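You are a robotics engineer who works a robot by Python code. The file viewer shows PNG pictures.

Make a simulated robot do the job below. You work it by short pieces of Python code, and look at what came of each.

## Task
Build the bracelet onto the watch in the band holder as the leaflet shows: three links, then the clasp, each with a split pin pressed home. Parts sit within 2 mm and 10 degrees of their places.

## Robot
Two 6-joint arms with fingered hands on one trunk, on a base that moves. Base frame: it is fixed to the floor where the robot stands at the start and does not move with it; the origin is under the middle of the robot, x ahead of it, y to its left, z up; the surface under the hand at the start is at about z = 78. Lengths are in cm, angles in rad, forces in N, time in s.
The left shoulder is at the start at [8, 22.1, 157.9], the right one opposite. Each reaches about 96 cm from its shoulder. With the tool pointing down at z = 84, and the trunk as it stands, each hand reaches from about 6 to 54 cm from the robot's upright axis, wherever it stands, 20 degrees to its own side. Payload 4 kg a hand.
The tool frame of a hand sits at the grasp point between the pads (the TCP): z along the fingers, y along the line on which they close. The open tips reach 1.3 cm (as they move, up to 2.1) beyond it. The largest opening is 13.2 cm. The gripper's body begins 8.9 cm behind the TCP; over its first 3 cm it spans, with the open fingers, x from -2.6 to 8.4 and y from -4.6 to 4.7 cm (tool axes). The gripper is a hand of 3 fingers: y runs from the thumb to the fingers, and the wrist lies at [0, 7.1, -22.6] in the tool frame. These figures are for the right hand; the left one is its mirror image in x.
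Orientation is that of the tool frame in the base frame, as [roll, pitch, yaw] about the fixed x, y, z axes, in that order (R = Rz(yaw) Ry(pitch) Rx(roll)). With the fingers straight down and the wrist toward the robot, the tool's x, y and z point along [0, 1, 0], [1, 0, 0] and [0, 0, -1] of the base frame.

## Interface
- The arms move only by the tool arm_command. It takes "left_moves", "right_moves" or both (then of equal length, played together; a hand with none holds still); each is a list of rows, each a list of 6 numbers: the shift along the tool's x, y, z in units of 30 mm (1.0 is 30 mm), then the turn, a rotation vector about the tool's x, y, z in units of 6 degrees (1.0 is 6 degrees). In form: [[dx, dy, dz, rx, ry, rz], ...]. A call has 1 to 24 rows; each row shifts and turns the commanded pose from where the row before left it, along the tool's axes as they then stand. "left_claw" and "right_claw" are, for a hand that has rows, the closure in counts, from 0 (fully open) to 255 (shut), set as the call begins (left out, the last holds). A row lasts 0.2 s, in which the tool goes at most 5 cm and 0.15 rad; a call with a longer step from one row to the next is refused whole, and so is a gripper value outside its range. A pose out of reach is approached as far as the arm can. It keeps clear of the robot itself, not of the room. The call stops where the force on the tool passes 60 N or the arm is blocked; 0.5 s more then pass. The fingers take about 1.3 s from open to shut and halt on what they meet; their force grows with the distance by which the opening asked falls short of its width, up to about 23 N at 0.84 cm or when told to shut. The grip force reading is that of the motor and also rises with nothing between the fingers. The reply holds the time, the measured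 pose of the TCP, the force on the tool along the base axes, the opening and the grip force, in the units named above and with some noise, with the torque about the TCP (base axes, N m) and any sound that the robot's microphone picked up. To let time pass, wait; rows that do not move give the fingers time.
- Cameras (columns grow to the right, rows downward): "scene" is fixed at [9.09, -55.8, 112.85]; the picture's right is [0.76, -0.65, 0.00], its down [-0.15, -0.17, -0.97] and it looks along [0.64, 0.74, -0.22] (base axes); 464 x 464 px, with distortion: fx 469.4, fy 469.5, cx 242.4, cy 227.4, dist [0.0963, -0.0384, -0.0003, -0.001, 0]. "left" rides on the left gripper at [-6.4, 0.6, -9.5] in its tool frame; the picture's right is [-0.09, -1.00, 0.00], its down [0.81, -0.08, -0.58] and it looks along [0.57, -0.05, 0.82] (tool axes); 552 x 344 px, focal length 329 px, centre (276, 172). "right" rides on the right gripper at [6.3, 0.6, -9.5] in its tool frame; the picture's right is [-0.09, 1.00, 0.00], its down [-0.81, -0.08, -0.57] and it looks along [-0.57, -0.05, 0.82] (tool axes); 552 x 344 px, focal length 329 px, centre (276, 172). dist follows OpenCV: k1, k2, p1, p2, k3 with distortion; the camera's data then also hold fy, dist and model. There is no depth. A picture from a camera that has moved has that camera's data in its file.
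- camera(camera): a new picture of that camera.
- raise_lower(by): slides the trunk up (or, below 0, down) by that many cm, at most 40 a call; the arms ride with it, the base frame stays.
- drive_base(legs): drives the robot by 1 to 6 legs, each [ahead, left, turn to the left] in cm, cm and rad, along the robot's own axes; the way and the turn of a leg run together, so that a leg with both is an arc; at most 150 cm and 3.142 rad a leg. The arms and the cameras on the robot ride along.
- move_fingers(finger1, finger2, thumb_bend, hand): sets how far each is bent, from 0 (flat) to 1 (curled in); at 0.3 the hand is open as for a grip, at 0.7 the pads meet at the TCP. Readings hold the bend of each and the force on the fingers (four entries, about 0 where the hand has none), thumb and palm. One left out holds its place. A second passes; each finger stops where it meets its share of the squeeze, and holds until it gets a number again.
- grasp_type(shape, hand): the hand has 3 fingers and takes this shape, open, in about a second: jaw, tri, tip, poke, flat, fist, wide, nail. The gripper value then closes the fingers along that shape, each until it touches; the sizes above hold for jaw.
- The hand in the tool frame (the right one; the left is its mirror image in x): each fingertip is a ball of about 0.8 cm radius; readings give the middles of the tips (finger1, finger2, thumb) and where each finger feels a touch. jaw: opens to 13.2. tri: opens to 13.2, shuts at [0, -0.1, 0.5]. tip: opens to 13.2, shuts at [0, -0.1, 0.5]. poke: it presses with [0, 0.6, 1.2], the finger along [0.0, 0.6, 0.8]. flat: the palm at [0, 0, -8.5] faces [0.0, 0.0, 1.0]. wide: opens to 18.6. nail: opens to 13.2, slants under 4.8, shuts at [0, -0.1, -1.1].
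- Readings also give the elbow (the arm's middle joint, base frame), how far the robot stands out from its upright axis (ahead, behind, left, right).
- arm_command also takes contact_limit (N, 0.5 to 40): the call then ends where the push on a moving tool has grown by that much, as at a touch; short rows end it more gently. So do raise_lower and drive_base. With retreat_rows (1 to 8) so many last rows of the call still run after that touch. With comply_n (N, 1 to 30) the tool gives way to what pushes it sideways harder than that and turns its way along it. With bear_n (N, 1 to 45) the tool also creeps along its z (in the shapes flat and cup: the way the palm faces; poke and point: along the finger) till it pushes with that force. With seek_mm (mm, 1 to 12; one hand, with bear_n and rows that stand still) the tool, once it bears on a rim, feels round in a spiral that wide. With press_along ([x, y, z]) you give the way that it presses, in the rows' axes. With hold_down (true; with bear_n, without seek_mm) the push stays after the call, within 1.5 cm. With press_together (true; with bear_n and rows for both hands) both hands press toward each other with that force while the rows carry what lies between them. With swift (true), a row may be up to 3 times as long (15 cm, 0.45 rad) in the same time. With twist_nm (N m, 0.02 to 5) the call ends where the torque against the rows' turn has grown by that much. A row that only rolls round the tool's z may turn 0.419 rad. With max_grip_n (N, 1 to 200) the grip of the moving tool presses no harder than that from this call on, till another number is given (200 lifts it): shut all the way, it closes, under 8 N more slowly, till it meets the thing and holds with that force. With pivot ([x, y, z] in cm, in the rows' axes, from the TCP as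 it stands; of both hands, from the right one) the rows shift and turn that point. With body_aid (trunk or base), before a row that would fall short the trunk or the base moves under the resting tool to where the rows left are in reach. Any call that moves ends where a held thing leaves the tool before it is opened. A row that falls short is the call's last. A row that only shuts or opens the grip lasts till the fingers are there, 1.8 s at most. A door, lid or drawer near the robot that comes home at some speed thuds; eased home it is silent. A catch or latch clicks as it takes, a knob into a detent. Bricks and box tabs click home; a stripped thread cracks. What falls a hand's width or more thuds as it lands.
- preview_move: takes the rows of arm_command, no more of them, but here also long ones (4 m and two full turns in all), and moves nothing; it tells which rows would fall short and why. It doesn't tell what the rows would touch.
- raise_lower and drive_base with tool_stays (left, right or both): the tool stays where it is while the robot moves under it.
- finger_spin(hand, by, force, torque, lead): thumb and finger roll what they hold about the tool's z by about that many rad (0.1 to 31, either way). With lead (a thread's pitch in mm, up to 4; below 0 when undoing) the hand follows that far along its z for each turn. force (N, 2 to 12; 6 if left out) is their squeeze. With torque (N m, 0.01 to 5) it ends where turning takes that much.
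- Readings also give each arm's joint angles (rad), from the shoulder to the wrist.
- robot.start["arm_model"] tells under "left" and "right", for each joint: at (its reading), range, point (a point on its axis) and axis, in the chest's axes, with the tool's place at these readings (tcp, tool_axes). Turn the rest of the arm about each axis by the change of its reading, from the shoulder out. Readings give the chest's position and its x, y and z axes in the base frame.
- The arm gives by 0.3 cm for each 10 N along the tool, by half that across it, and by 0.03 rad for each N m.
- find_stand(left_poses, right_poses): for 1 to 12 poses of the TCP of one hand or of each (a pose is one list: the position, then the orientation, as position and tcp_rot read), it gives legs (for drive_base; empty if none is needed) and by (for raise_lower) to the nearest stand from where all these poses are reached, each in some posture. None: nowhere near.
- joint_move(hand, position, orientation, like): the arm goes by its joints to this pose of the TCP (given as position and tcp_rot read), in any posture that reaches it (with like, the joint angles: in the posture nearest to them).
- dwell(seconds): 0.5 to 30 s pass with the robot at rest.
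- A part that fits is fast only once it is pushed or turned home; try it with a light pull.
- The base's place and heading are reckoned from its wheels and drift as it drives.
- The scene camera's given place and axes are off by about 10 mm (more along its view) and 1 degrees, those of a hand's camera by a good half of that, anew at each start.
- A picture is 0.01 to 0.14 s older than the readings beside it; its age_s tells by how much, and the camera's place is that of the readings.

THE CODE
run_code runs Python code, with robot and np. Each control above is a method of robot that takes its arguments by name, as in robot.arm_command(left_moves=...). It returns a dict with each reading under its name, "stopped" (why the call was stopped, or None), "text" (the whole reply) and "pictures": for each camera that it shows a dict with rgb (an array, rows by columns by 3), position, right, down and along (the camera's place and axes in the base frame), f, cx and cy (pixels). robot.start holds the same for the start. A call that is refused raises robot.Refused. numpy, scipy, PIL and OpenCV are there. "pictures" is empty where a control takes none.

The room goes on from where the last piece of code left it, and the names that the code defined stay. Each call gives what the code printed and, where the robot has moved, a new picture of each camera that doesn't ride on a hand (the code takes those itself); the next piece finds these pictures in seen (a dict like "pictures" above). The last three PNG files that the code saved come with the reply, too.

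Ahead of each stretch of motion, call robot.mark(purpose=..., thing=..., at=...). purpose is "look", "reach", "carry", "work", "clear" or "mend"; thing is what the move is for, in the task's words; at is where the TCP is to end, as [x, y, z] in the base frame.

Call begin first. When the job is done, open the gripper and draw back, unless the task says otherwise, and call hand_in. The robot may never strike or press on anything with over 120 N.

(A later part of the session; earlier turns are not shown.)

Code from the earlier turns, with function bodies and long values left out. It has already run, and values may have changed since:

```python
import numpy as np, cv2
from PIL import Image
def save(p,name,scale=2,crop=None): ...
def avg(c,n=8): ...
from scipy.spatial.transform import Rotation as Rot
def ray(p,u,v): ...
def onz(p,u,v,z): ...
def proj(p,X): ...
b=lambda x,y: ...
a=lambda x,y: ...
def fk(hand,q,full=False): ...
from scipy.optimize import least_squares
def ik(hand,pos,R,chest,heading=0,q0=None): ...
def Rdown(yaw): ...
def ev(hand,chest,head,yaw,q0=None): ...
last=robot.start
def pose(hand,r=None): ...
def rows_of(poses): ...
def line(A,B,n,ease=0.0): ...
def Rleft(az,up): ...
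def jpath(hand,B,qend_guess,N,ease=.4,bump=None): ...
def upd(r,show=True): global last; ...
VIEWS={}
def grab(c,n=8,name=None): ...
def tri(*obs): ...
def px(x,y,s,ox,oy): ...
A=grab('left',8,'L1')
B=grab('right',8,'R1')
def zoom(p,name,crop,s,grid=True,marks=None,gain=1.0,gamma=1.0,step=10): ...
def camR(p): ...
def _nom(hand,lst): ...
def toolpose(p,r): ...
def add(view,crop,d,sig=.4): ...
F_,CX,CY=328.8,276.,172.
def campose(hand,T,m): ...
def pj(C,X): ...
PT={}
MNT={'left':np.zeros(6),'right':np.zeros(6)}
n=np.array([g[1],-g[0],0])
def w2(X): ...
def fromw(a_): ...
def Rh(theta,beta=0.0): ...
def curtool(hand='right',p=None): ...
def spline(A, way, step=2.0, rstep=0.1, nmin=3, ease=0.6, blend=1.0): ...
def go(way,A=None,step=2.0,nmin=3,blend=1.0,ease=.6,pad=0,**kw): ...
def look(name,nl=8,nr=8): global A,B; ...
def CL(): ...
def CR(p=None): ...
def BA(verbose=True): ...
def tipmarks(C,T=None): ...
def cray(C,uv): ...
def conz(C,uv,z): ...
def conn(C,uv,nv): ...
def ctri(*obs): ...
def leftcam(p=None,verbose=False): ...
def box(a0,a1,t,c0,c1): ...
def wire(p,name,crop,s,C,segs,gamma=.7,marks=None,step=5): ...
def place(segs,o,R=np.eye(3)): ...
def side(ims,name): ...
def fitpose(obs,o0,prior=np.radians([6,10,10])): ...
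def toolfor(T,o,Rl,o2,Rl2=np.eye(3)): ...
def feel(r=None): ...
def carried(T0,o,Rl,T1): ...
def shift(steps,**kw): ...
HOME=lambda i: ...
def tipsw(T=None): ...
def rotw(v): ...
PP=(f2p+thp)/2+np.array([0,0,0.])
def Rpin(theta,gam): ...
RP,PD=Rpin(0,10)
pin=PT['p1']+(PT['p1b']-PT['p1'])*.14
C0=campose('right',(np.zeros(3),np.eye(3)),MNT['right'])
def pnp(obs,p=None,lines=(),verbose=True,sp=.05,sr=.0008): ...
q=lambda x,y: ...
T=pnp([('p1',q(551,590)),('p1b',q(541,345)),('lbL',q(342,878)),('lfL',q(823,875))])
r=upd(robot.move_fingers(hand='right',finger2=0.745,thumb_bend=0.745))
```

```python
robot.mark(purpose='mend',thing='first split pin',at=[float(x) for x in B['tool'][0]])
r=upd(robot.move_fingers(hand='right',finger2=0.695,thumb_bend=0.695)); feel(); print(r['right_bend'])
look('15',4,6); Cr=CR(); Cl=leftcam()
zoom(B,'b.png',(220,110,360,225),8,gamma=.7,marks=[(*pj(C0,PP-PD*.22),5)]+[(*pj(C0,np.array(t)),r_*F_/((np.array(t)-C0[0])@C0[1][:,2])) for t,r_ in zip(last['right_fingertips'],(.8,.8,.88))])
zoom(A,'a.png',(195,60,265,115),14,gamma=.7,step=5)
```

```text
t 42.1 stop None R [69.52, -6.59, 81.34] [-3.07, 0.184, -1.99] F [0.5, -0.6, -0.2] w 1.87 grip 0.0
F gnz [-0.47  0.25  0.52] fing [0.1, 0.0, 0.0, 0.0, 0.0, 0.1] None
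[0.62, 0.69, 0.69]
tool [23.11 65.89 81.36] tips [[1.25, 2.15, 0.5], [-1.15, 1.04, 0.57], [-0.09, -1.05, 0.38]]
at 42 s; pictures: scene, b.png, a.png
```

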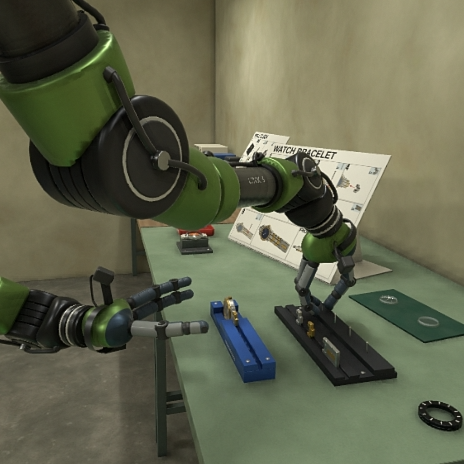

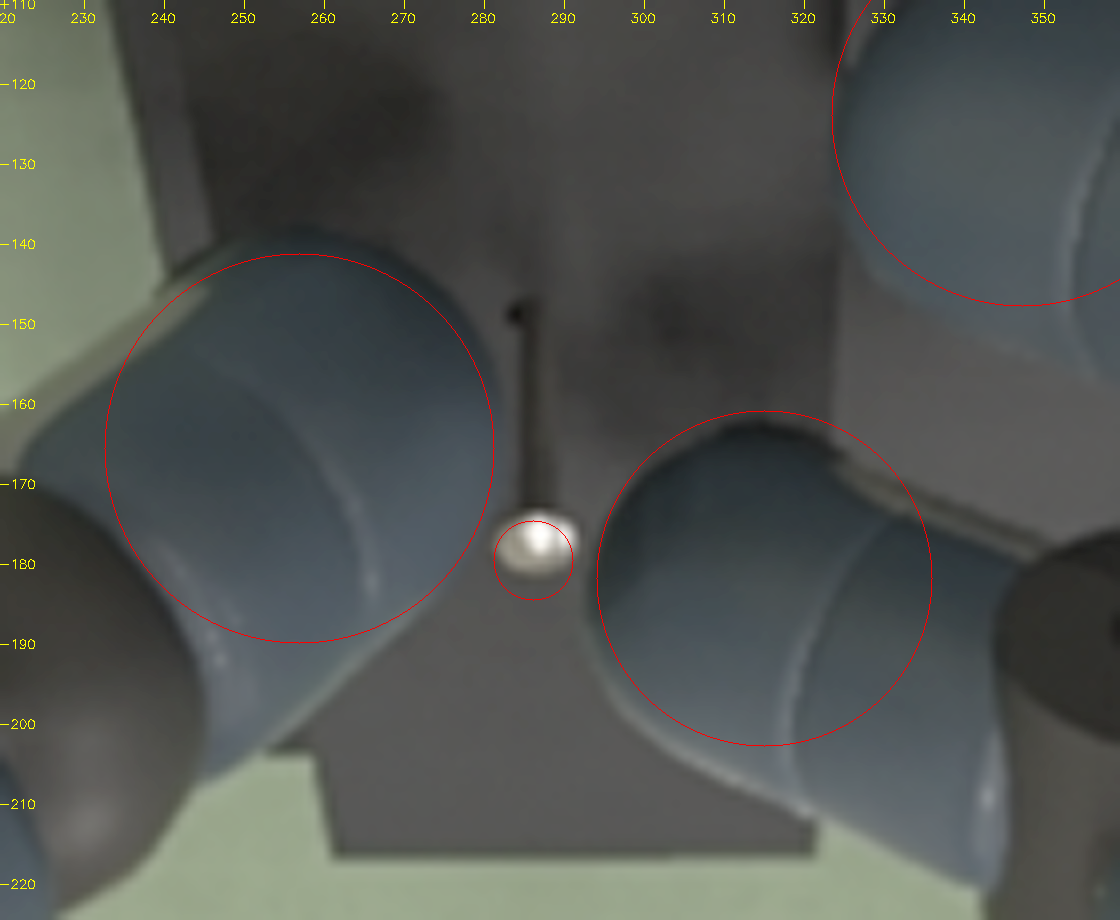

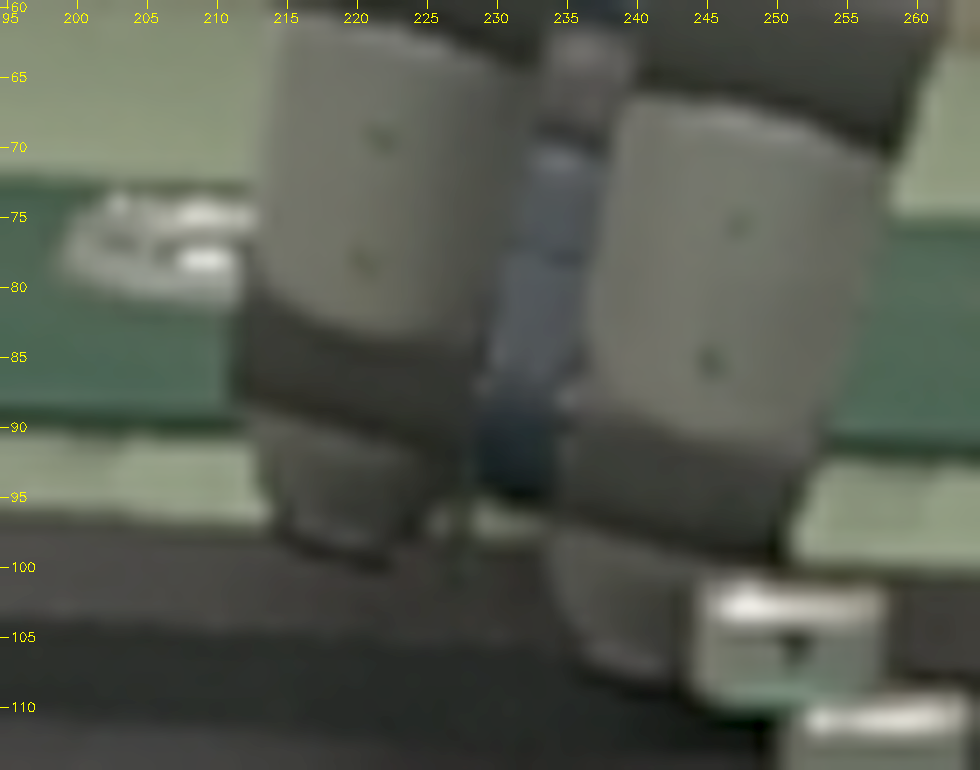

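```python
robot.mark(purpose='reach',thing='first split pin',at=[float(x) for x in B['tool'][0]+.15*n])
shift([(0,.15,-.05)])
r=upd(robot.move_fingers(hand='right',finger2=0.70,thumb_bend=0.711)); feel(); print(r['right_bend'])
look('16',4,6); Cr=CR(); Cl=leftcam()
def tipc(): return [(*pj(C0,np.array(t)),r_*F_/((np.array(t)-C0[0])@C0[1][:,2])) for t,r_ in zip(last['right_fingertips'],(.8,.8,.88))]
zoom(B,'b.png',(220,110,360,225),8,gamma=.7,marks=tipc())
zoom(A,'a.png',(195,60,265,115),14,gamma=.7,step=5)
```

```text
t 42.9 stop None R [69.59, -6.83, 81.22] [-3.07, 0.184, -1.992] F [0.0, -0.1, 0.3] w 1.87 grip 0.1
F gnz [-0.09  0.04  0.3 ] fing [0.0, 0.0, 0.0, 0.1, 0.0, 0.0] None
t 43.8 stop None R [69.59, -6.79, 81.2] [-3.07, 0.184, -1.99] F [0.1, -0.3, -0.3] w 1.61 grip 0.0
F gnz [0.24 0.13 0.  ] fing [0.0, 0.1, 0.0, 0.0, 0.0, 0.1] None
[0.62, 0.7, 0.71]
tool [23.04 66.05 81.16] tips [[1.25, 2.15, 0.5], [-1.18, 0.8, 0.5], [0.0, -0.89, 0.43]]
at 44 s; pictures: scene, b.png, a.png
```

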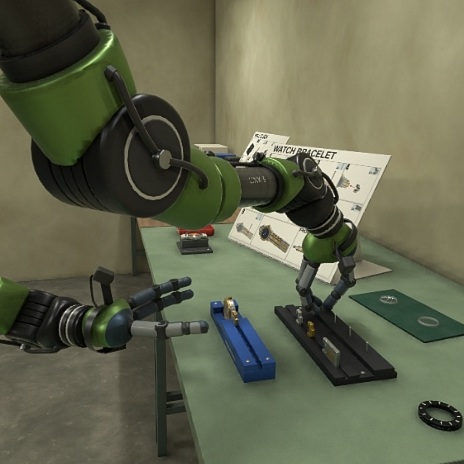

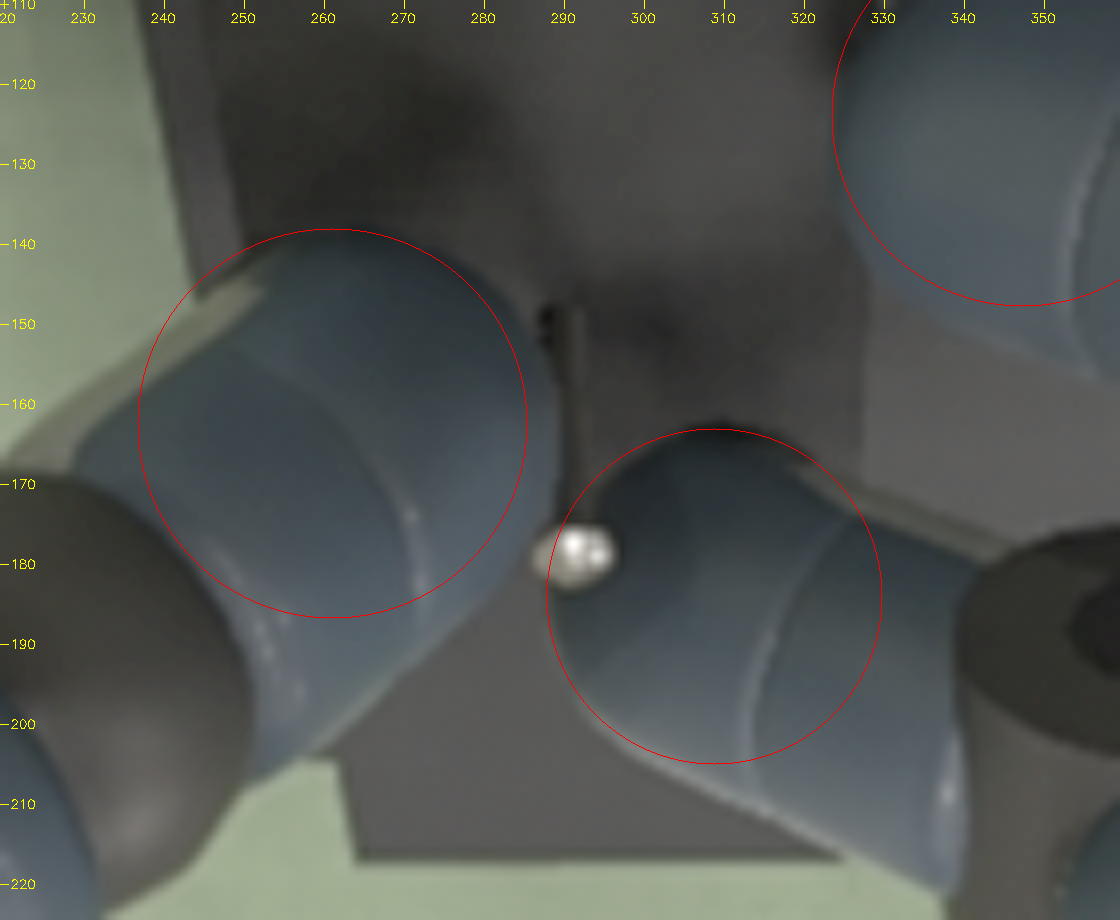

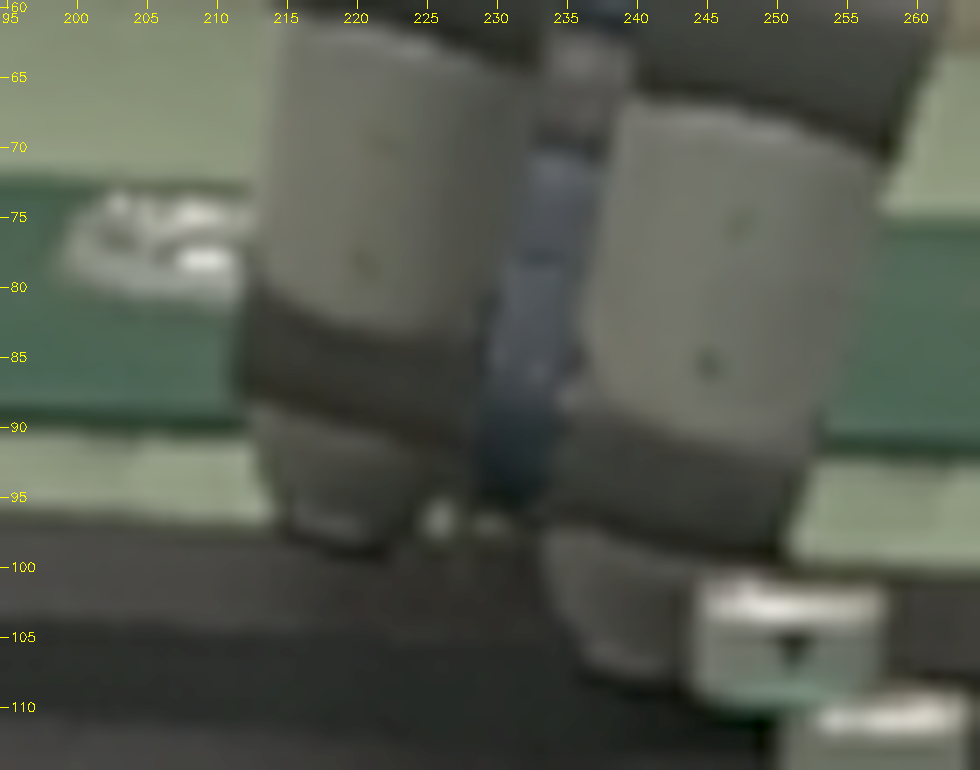

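```python
r=upd(robot.move_fingers(hand='right',thumb_bend=0.724)); feel(); print(r['right_bend'])
look('17',4,6); Cr=CR(); Cl=leftcam()
side([zoom(VIEWS['R16'],None,(260,130,325,205),10,gamma=.6),zoom(B,None,(260,130,325,205),10,gamma=.6)],'b.png')
```

```text
t 44.7 stop None R [69.59, -6.79, 81.19] [-3.07, 0.184, -1.99] F [0.3, -0.6, -0.2] w 1.5 grip 0.3
F gnz [0.13 0.28 0.22] fing [0.1, 0.2, 0.1, 0.1, 0.1, 0.0] None
[0.62, 0.7, 0.72]
tool [23.04 66.05 81.15] tips [[1.25, 2.15, 0.5], [-1.18, 0.8, 0.5], [0.02, -0.58, 0.35]]
at 45 s; pictures: scene, b.png
```

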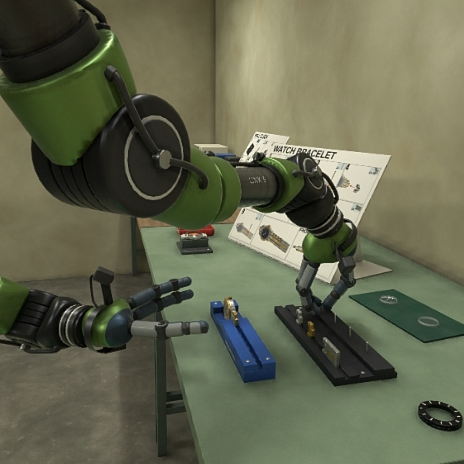

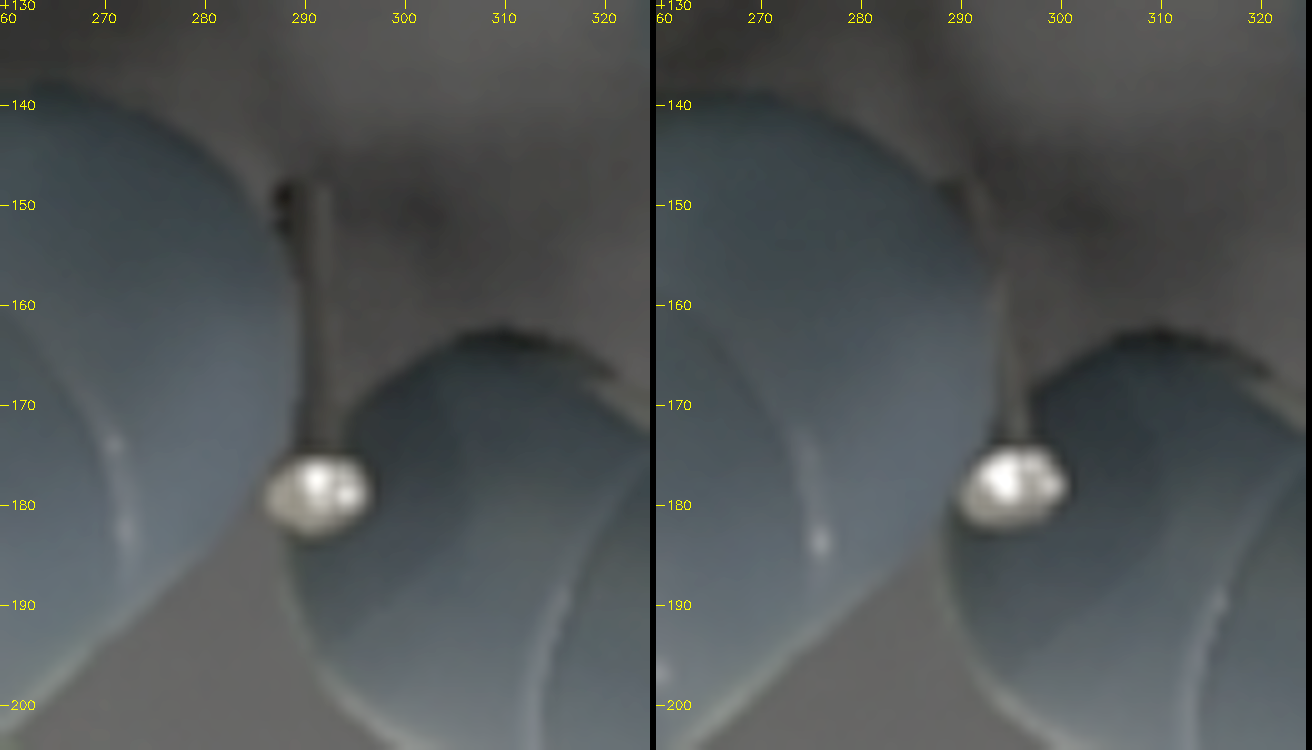

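```python
r=upd(robot.move_fingers(hand='right',finger2=0.708)); feel(); print(r['right_bend'])
look('18',4,6); Cr=CR(); Cl=leftcam()
side([zoom(VIEWS['R17'],None,(260,130,325,205),10,gamma=.6),zoom(B,None,(260,130,325,205),10,gamma=.6)],'b.png')
```

```text
t 45.6 stop None R [69.59, -6.79, 81.19] [-3.07, 0.184, -1.99] F [-0.8, 0.1, -1.2] w 1.5 grip 0.1
F gnz [ 0.02  0.26 -0.34] fing [0.0, 0.1, 0.0, 0.0, 0.2, 0.1] None
[0.62, 0.7, 0.72]
tool [23.04 66.05 81.15] tips [[1.25, 2.15, 0.5], [-1.18, 0.8, 0.5], [0.02, -0.58, 0.35]]
at 46 s; pictures: scene, b.png
```

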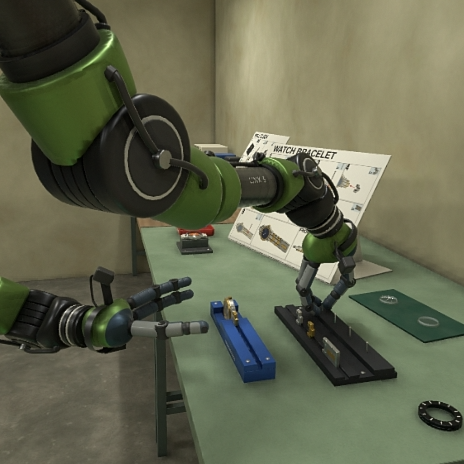

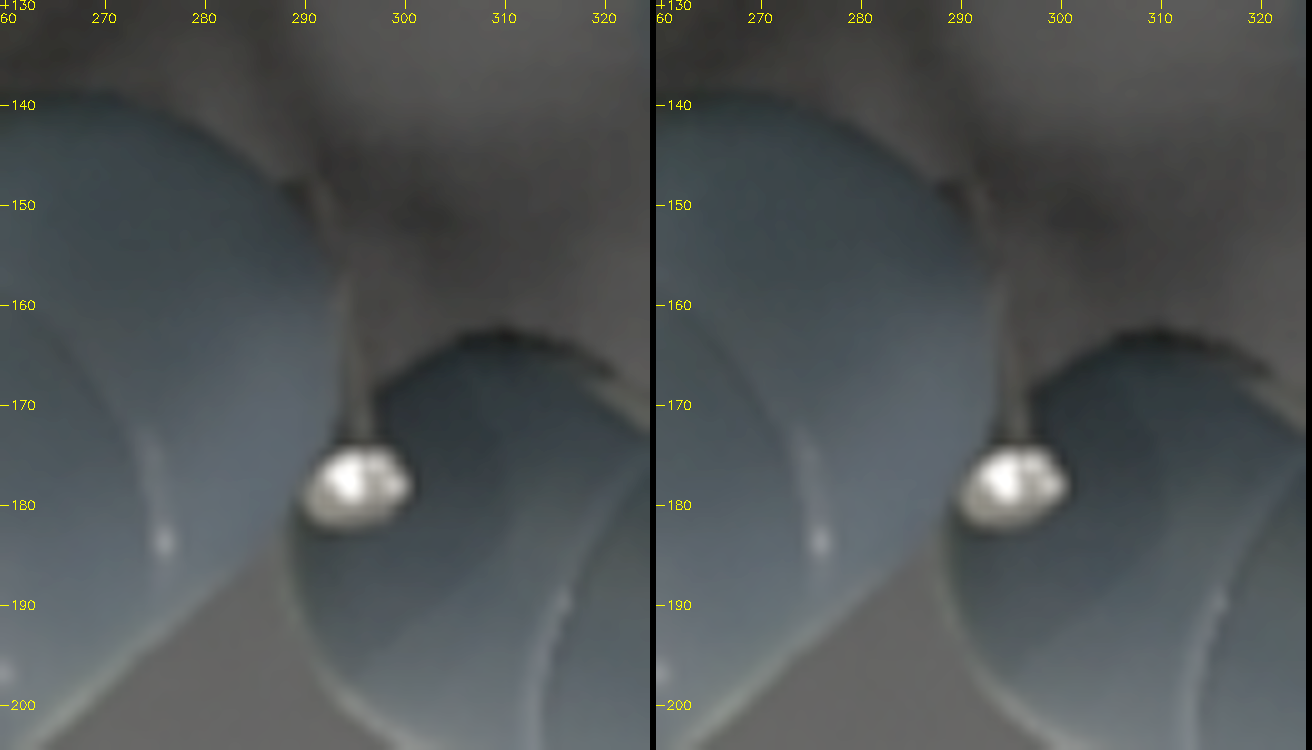

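```python
r=upd(robot.move_fingers(hand='right',finger2=0.716)); feel(); print(r['right_bend'])
look('19',4,6); Cr=CR(); Cl=leftcam()
side([zoom(VIEWS['R18'],None,(260,130,335,215),9,gamma=.6),zoom(B,None,(260,130,335,215),9,gamma=.6)],'b.png')
```

```text
t 46.5 stop None R [69.58, -6.79, 81.19] [-3.07, 0.184, -1.992] F [0.3, -0.9, -0.4] w 1.5 grip 0.7
F gnz [-0.16 -0.05 -0.29] fing [0.1, 0.3, 0.1, 0.0, 0.3, 0.1] [None, None, [-0.36, 0.12, 0.09]]
[0.62, 0.71, 0.72]
tool [23.04 66.05 81.15] tips [[1.25, 2.15, 0.5], [-1.17, 0.72, 0.43], [0.02, -0.58, 0.35]]
at 47 s; pictures: scene, b.png
```

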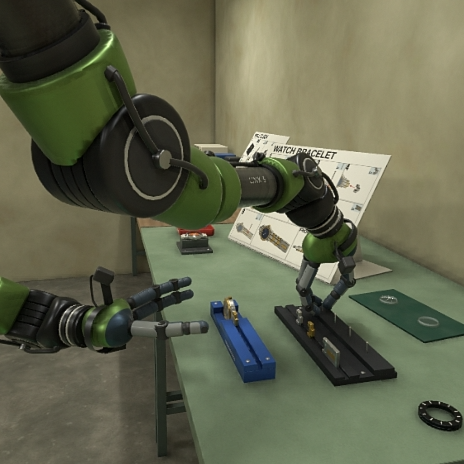

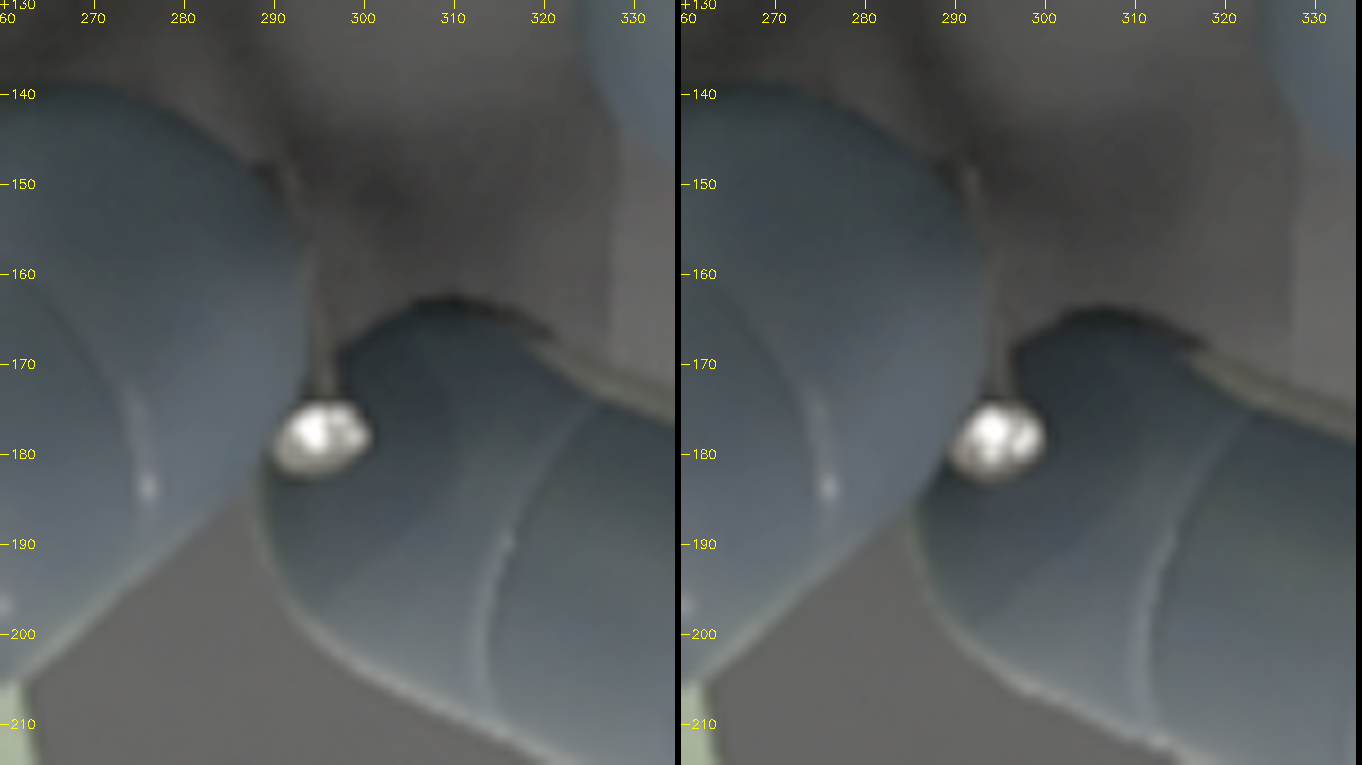

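```python
r=upd(robot.move_fingers(hand='right',finger2=0.725)); feel(); print(r['right_bend'])
look('20',4,6); Cr=CR(); Cl=leftcam()
side([zoom(VIEWS['R19'],None,(260,130,335,215),9,gamma=.6),zoom(B,None,(260,130,335,215),9,gamma=.6)],'b.png')
```

```text
t 47.9 stop None R [69.59, -6.79, 81.2] [-3.07, 0.184, -1.99] F [-0.3, 0.8, 0.2] w 1.5 grip 0.1
F gnz [ 0.    0.1  -0.03] fing [0.1, 0.1, 0.0, 0.0, 0.0, 0.0] None
[0.62, 0.72, 0.72]
tool [23.04 66.05 81.16] tips [[1.25, 2.15, 0.5], [-1.15, 0.46, 0.27], [0.02, -0.58, 0.35]]
at 48 s; pictures: scene, b.png
```

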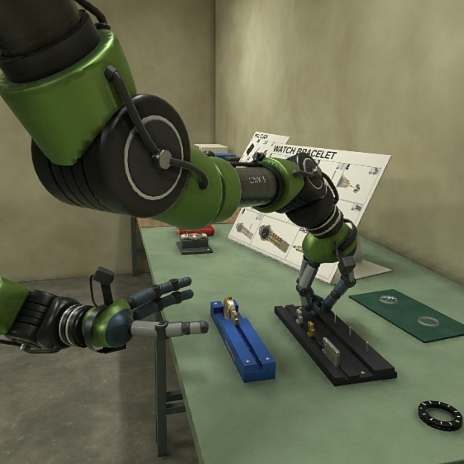

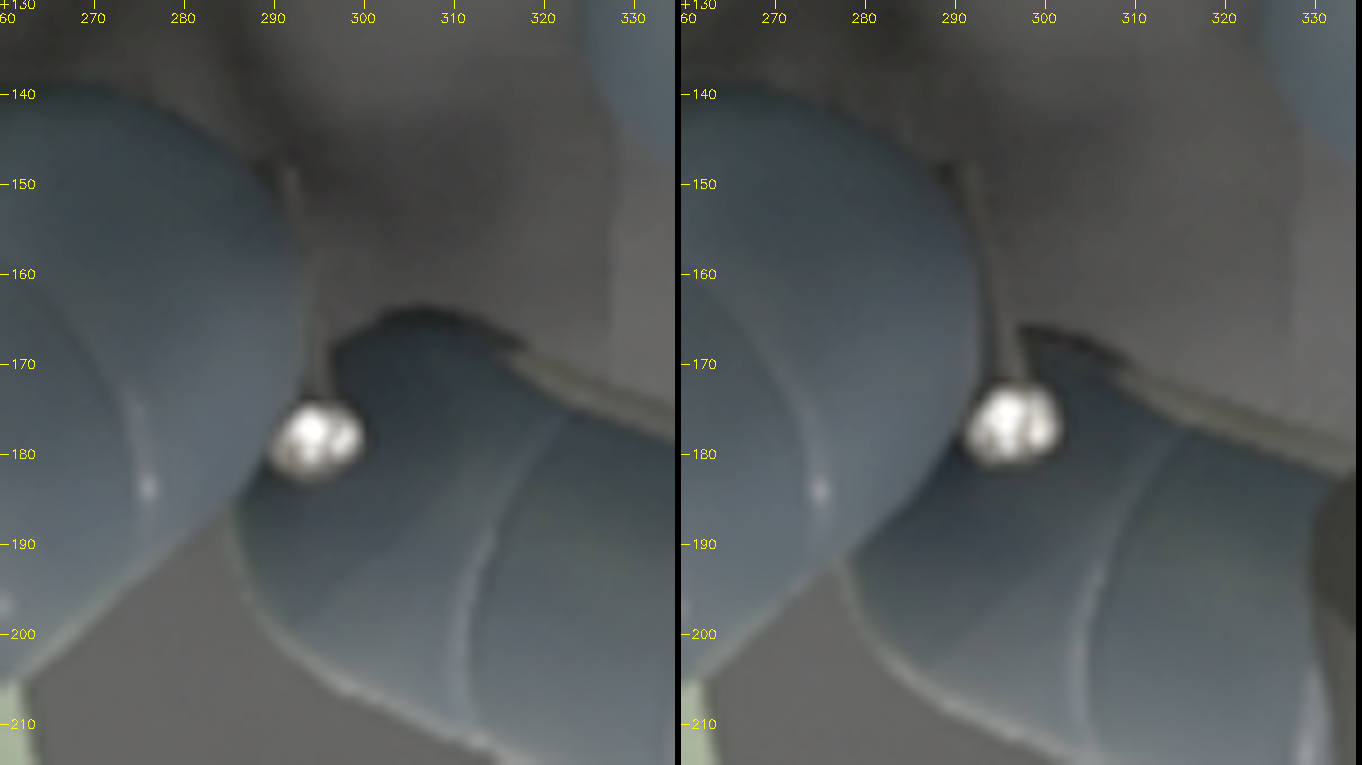

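```python
def headpos(T,uv,L=1.575):
    C=campose('right',T,MNT['right']); o,d=cray(C,uv); b_=PT['p1b']
    t0=(b_-o)@d; h2=np.sum((o+d*t0-b_)**2); X=o+d*(t0-np.sqrt(L*L-h2)); return T[1].T@(X-T[0]),w2(X-b_)
q=lambda x,y: px(x,y,8,220,110)
T16=pnp([('p1b',(289.9,149.8)),('lbL',q(355,864))],VIEWS['R16'])
print('base in tool',T16[1].T@(PT['p1b']-T16[0]))
for nm,uv in [('16',(291.3,179)),('17',(295.2,178.2)),('19',(294.6,178.6)),('20',(296.5,176.8))]:
    h,l=headpos(T16,uv); print(nm,h.round(2),l.round(2))
T13=pnp([('p1b',q(533,320)),('lbL',q(333,860)),('lfL',q(819,860))],VIEWS['R13'])
for nm,uv in [('13',(287,180.2)),('15',(286.5,177.5))]:
    h,l=headpos(T13,uv); print(nm,h.round(2),l.round(2))
side([zoom(VIEWS['L16'],None,(205,70,255,110),13,gamma=.55,step=5),zoom(A,None,(205,70,255,110),13,gamma=.55,step=5)],'a.png')
zoom(B,'b.png',(220,110,380,235),8,gamma=.55,marks=tipc())
```

```text
pnp shift [0.03  0.029 0.015] res px [-0.3  0.1  0.3 -0. ]
base in tool [-0.30104325  0.16426515  1.63006679]
16 [-0.58  0.15  0.08] [-0.01 -0.1   1.57]
17 [-0.55  0.29  0.08] [-0.03 -0.24  1.56]
19 [-0.57  0.27  0.08] [-0.02 -0.22  1.56]
20 [-0.49  0.34  0.08] [-0.1  -0.29  1.55]
pnp shift [-0.039  0.041 -0.065] res px [-0.2  0.1  0.2  0.   0.  -0.3]
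13 [-0.68 -0.01  0.16] [ 0.08 -0.08  1.57]
15 [-0.53 -0.02  0.13] [-0.07 -0.07  1.57]
at 48 s; pictures: a.png, b.png
```

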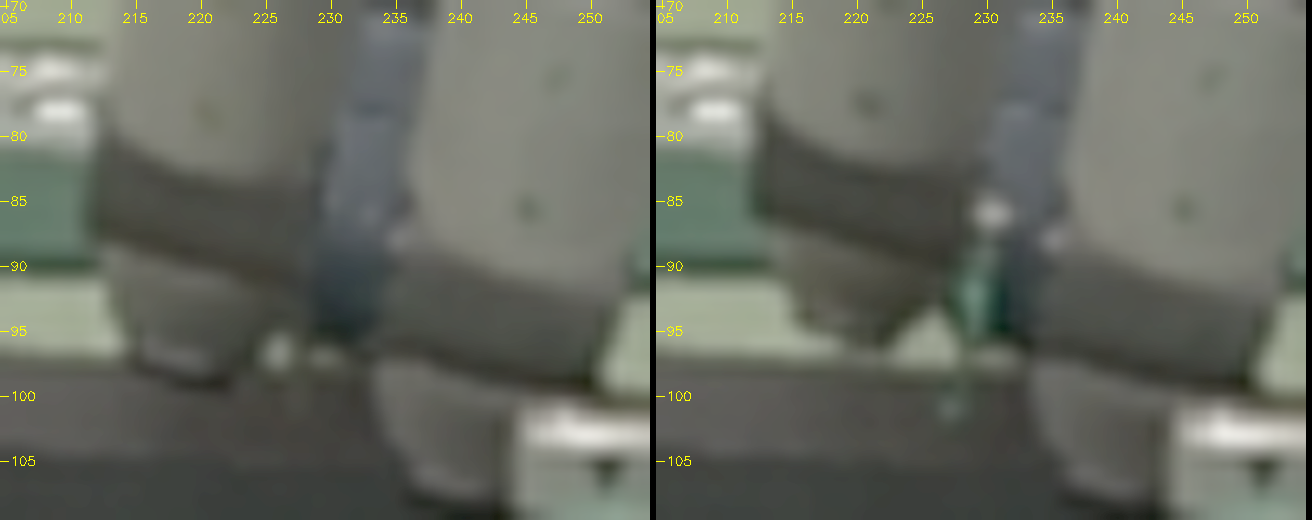

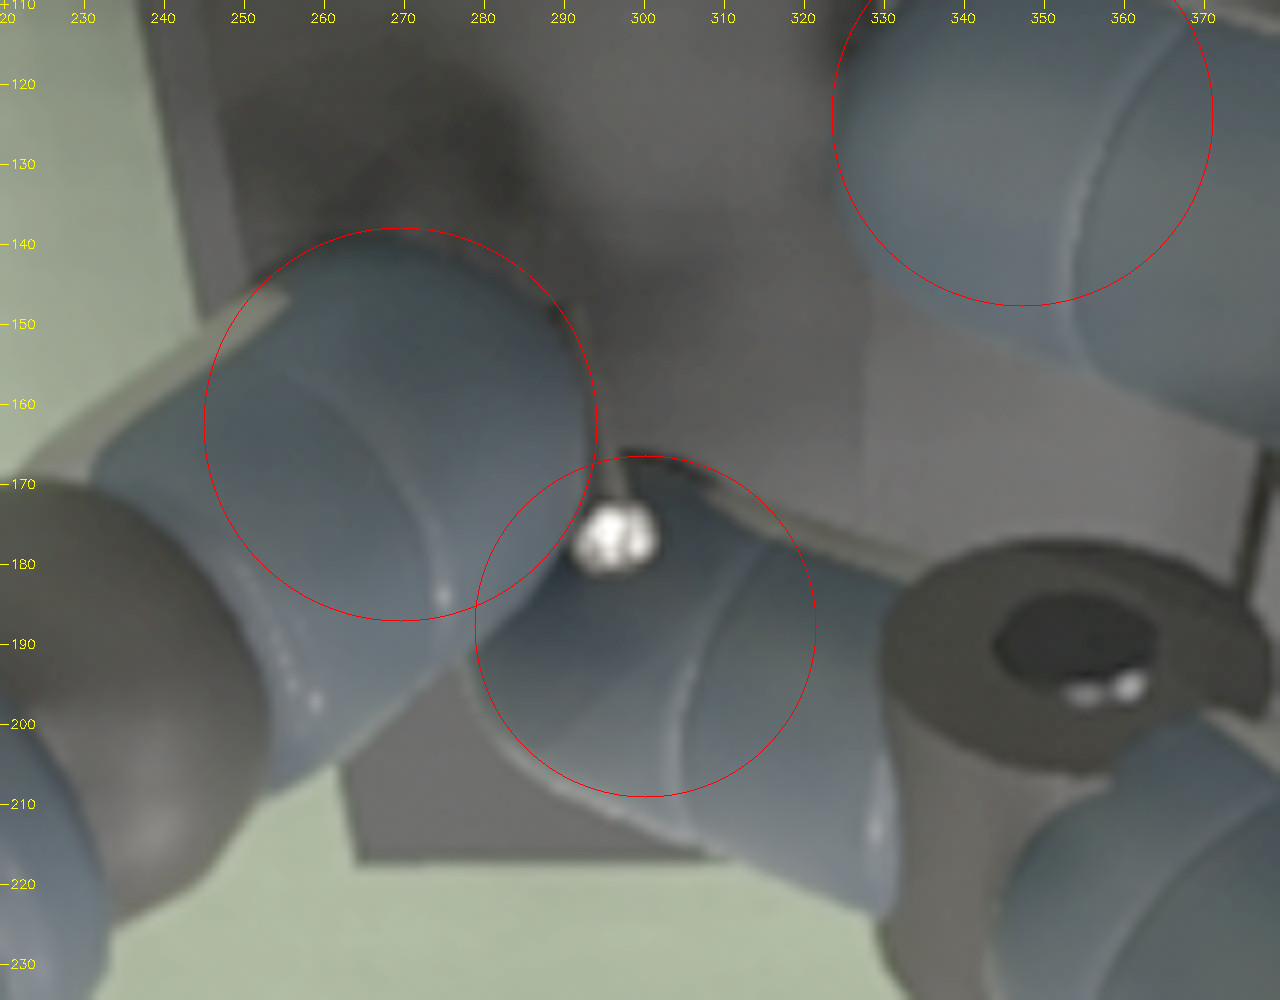

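```python
Cl=leftcam(); Cr=campose('right',T16,MNT['right'])
X,e=ctri((Cl,(230.3,86.0)),(Cr,(296.5,176.8))); h=T16[1].T@(X-T16[0]); print(w2(X).round(2),e,h.round(2),'from base',w2(X-PT['p1b']).round(2))
print('dist f2',np.linalg.norm(h-[-1.2,.46,.27]),'thumb',np.linalg.norm(h-[0,-.6,.35]))
# joint centres of the distal links, seen by the right camera
def onx(uv,x):
    o,d=cray(C0,uv); return (o+d*(x-o[0])/d[0]).round(2)
print('f2 DIP',onx((354.5,189),-1.2+1.1),'f1 DIP (R1)',onx((412,123),1.2+1.1))
save(B,'a.png',2.5)
Image.fromarray(zoom(seen['scene'],None,(260,200,400,340),7,grid=False,gamma=.7)).save('b.png')
```

```text
[23.33 65.72 81.35] [0.03, 0.03] [-0.29  0.34 -0.14] from base [-0.33 -0.3   1.73]
dist f2 1.0036482547924301 thumb 1.1051665487492468
f2 DIP [-0.1   2.11 -1.31] f1 DIP (R1) [ 2.3   3.39 -1.71]
at 48 s; pictures: a.png, b.png
```

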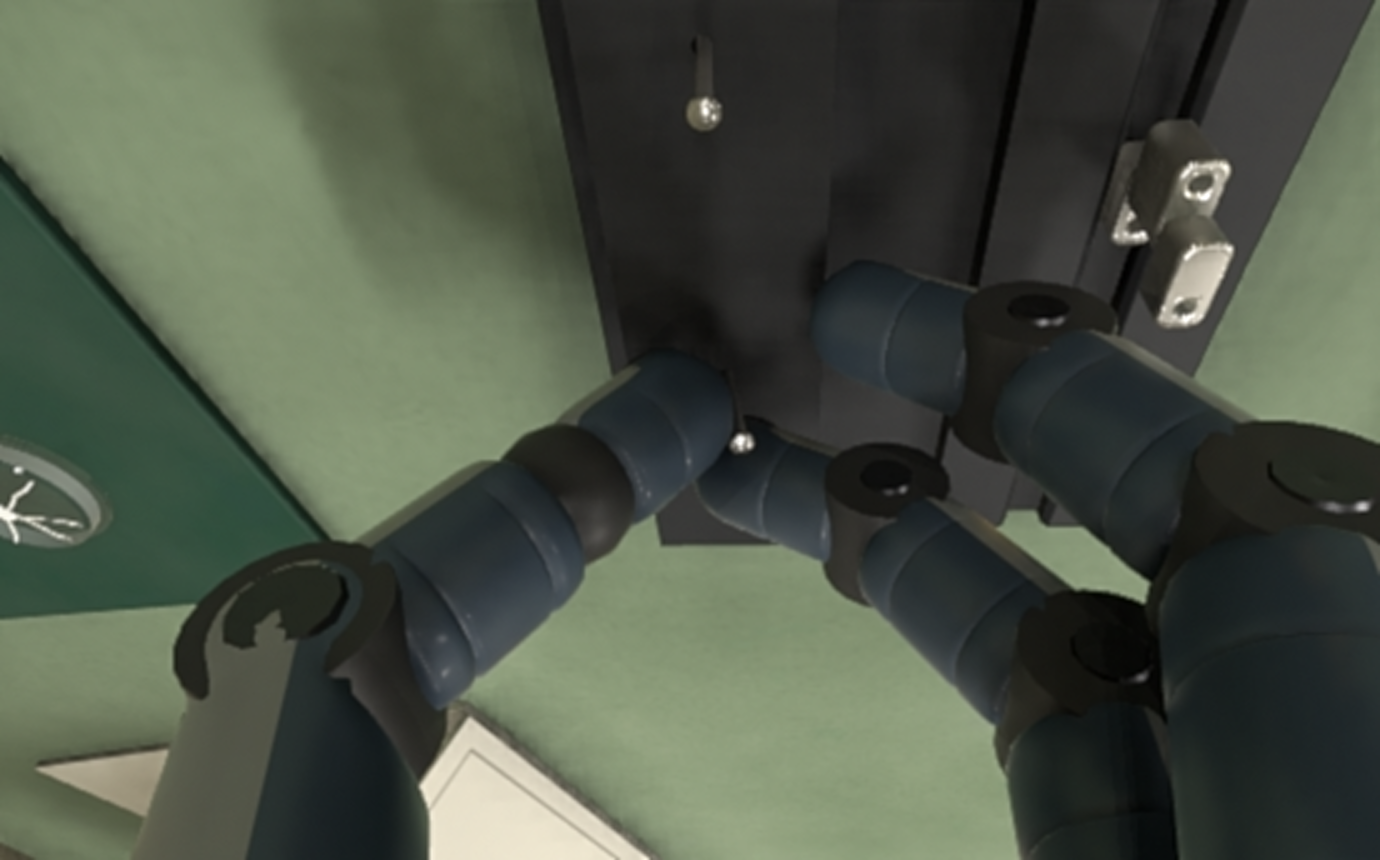

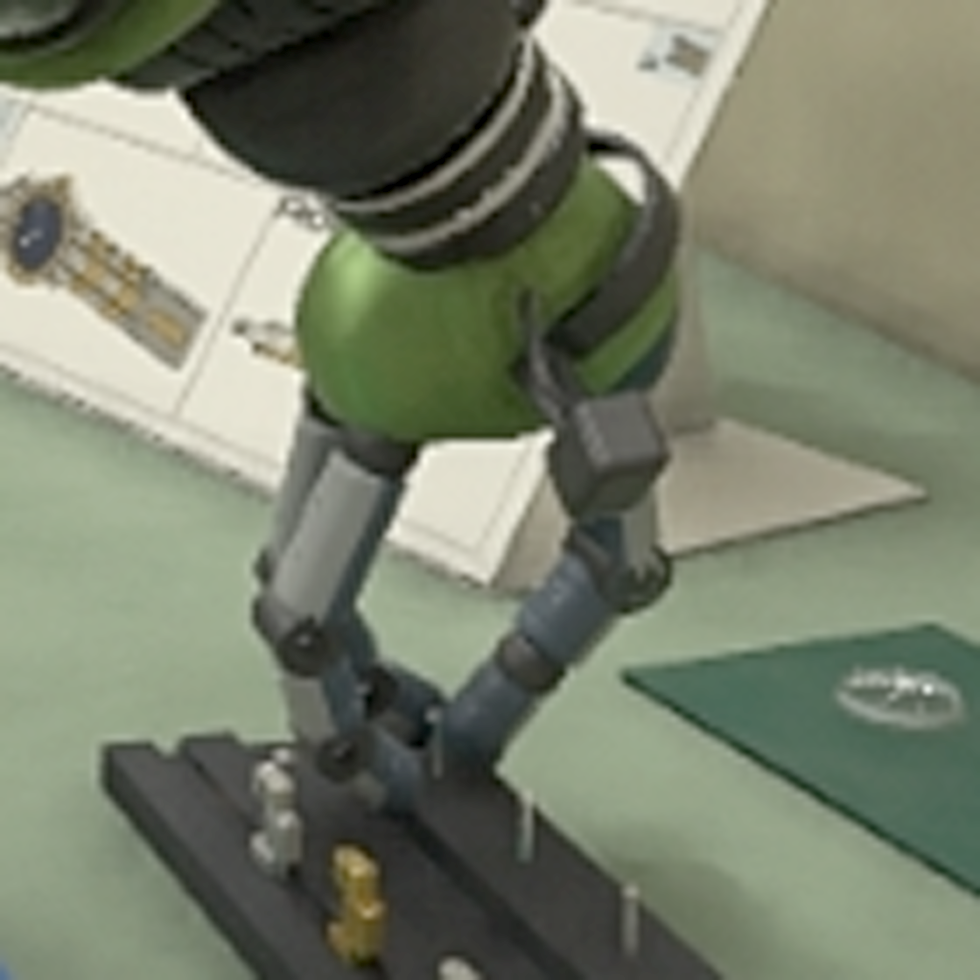

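```python
robot.mark(purpose='mend',thing='first split pin',at=[float(x) for x in B['tool'][0]])
r=upd(robot.move_fingers(hand='right',finger2=0.69,thumb_bend=0.70)); feel(); print(r['right_bend'])
look('21',4,6); Cl=leftcam()
def blob(p,uv,rad=8,thr=None):
    x0,y0=int(round(uv[0]))-rad,int(round(uv[1]))-rad
    im=cv2.resize(p['rgb'][y0:y0+2*rad+1,x0:x0+2*rad+1].astype(np.float32),None,fx=8,fy=8,interpolation=cv2.INTER_CUBIC)
    v=(im[...,0]+im[...,1])/2; thr=thr or 105
    m=(v>thr).astype(np.uint8); n_,lab,st,cen=cv2.connectedComponentsWithStats(m)
    k=1+np.argmax(st[1:,4]); return np.array(px(*cen[k],8,x0,y0)),st[k,2:4]/8
for nm,uv in [('13',(287,180.2)),('15',(286.5,177.5)),('16',(291.3,179)),('17',(295.2,178.2)),('19',(294.6,178.6))]: print(nm,blob(VIEWS['R'+nm],uv))
hb=blob(B,(291,179),12); print(hb,headpos(T16,hb[0]))
side([zoom(B,None,(260,130,335,225),9,gamma=.6,step=5),zoom(A,None,(205,70,255,110),13,gamma=.55,step=5)],'b.png')
```

```text
t 48.8 stop None R [69.58, -6.79, 81.2] [-3.07, 0.184, -1.99] F [-0.4, -0.5, 0.3] w 1.76 grip 0.0
F gnz [-0.   -0.13  0.21] fing [0.1, 0.1, 0.1, 0.0, 0.0, 0.0] None
[0.62, 0.69, 0.7]
tool [23.04 66.04 81.16] tips [[1.25, 2.15, 0.5], [-1.22, 1.02, 0.52], [-0.02, -0.92, 0.37]]
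13 (array([287.12353112, 180.16486677]), array([9.375, 6.75 ]))
15 (array([286.90423456, 177.23565852]), array([9.5  , 6.625]))
16 (array([291.53358882, 178.58042155]), array([8.75 , 5.625]))
17 (array([295.45085227, 177.52193182]), array([8.5  , 5.625]))
19 (array([295.04327344, 178.02453988]), array([8.25 , 6.375]))
(array([294.12954295, 174.54295154]), array([8.25, 7.  ])) (array([-0.37343819,  0.26392924,  0.05989131]), array([-0.21541473, -0.20871967,  1.54617515]))
at 49 s; pictures: scene, b.png
```

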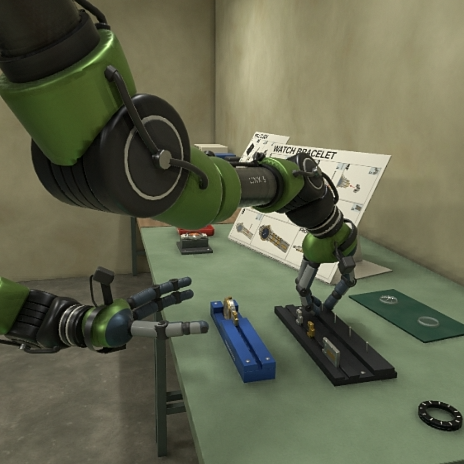

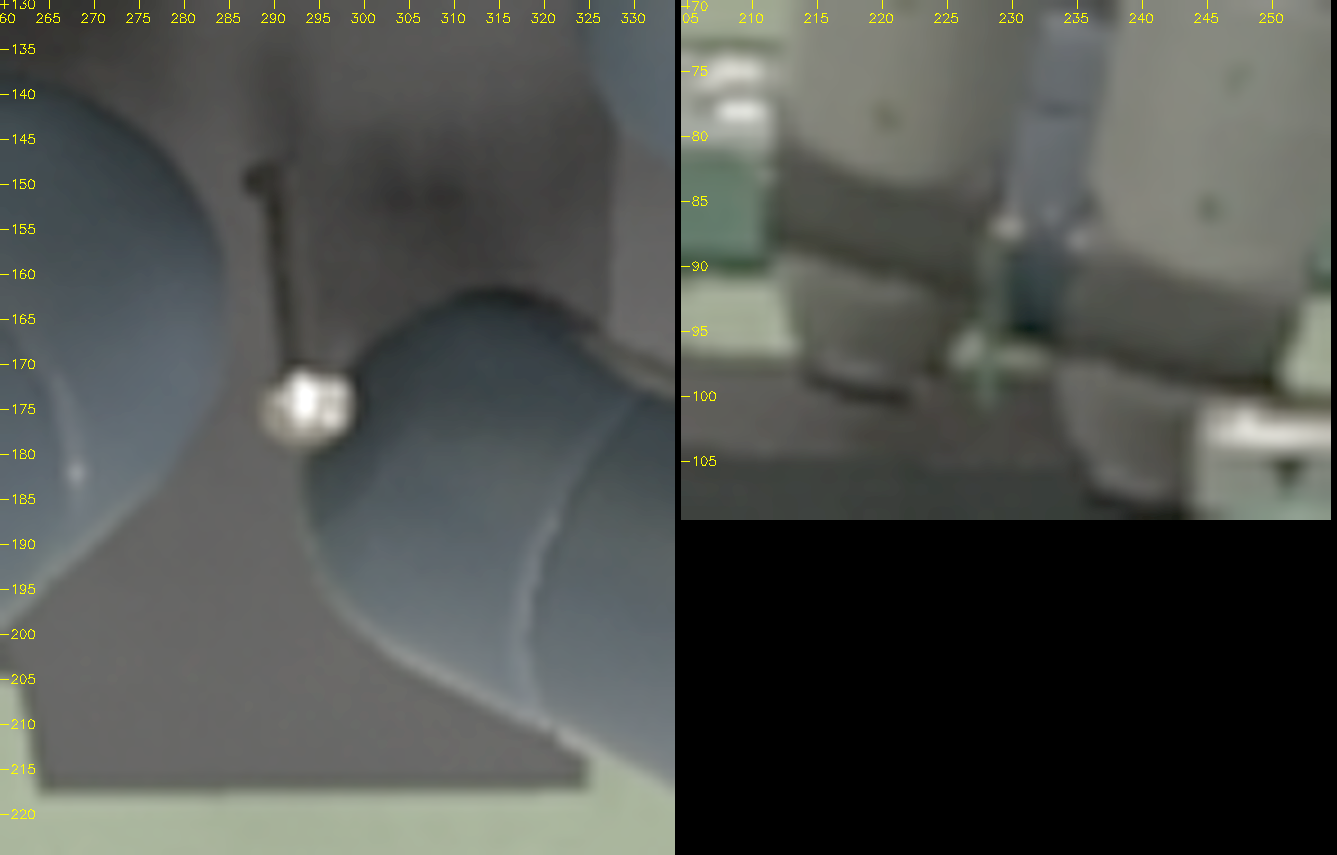

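```python
Cr=campose('right',T16,MNT['right'])
X,e=ctri((Cl,(229.7,86.9)),(Cr,(294.0,175.2))); print(w2(X-PT['p1b']).round(2),e,T16[1].T@(X-T16[0]))
base=conz(Cr,(290.3,149.3),79.62); print(w2(base))
ax=(base-X)/np.linalg.norm(base-X); PQ=np.array([-.63,.10,.42])
d=w2(X+ax*.42-(T16[0]+T16[1]@PQ)); print(d); d[2]=max(d[2],-.11)
robot.mark(purpose='reach',thing='first split pin',at=[float(x) for x in T16[0]+fromw(d)])
shift([d*.5,d*.5,(0,0,0),(0,0,0)])
look('22',4,6); Cl=leftcam()
hb=blob(B,(289,181),12); print(hb,'want',pj(C0,PQ-.42*(T16[1].T@ax)))
side([zoom(B,None,(255,130,335,230),9,gamma=.6,step=5),zoom(A,None,(205,70,255,110),13,gamma=.55,step=5)],'b.png')
```

```text
[-0.27 -0.21  1.6 ] [0.02, 0.02] [-0.32948852  0.26130325  0.00106766]
[23.63735604 65.99343967 79.62      ]
[-0.30907949 -0.13936691 -0.06781687]
t 50.1 stop None R [69.34, -6.82, 81.15] [-3.07, 0.184, -1.992] F [0.4, 0.3, 0.1] w 1.76 grip 0.0
F gnz [-0.23 -0.07  0.09] fing [0.0, 0.1, 0.0, 0.0, 0.0, 0.0] None
tool [22.86 65.84 81.11] tips [[1.25, 2.15, 0.5], [-1.22, 1.02, 0.52], [-0.02, -0.92, 0.37]]
(array([290.23939474, 182.92371053]), array([7.875, 6.375])) want [290.52995835 181.88797699]
at 50 s; pictures: scene, b.png
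```

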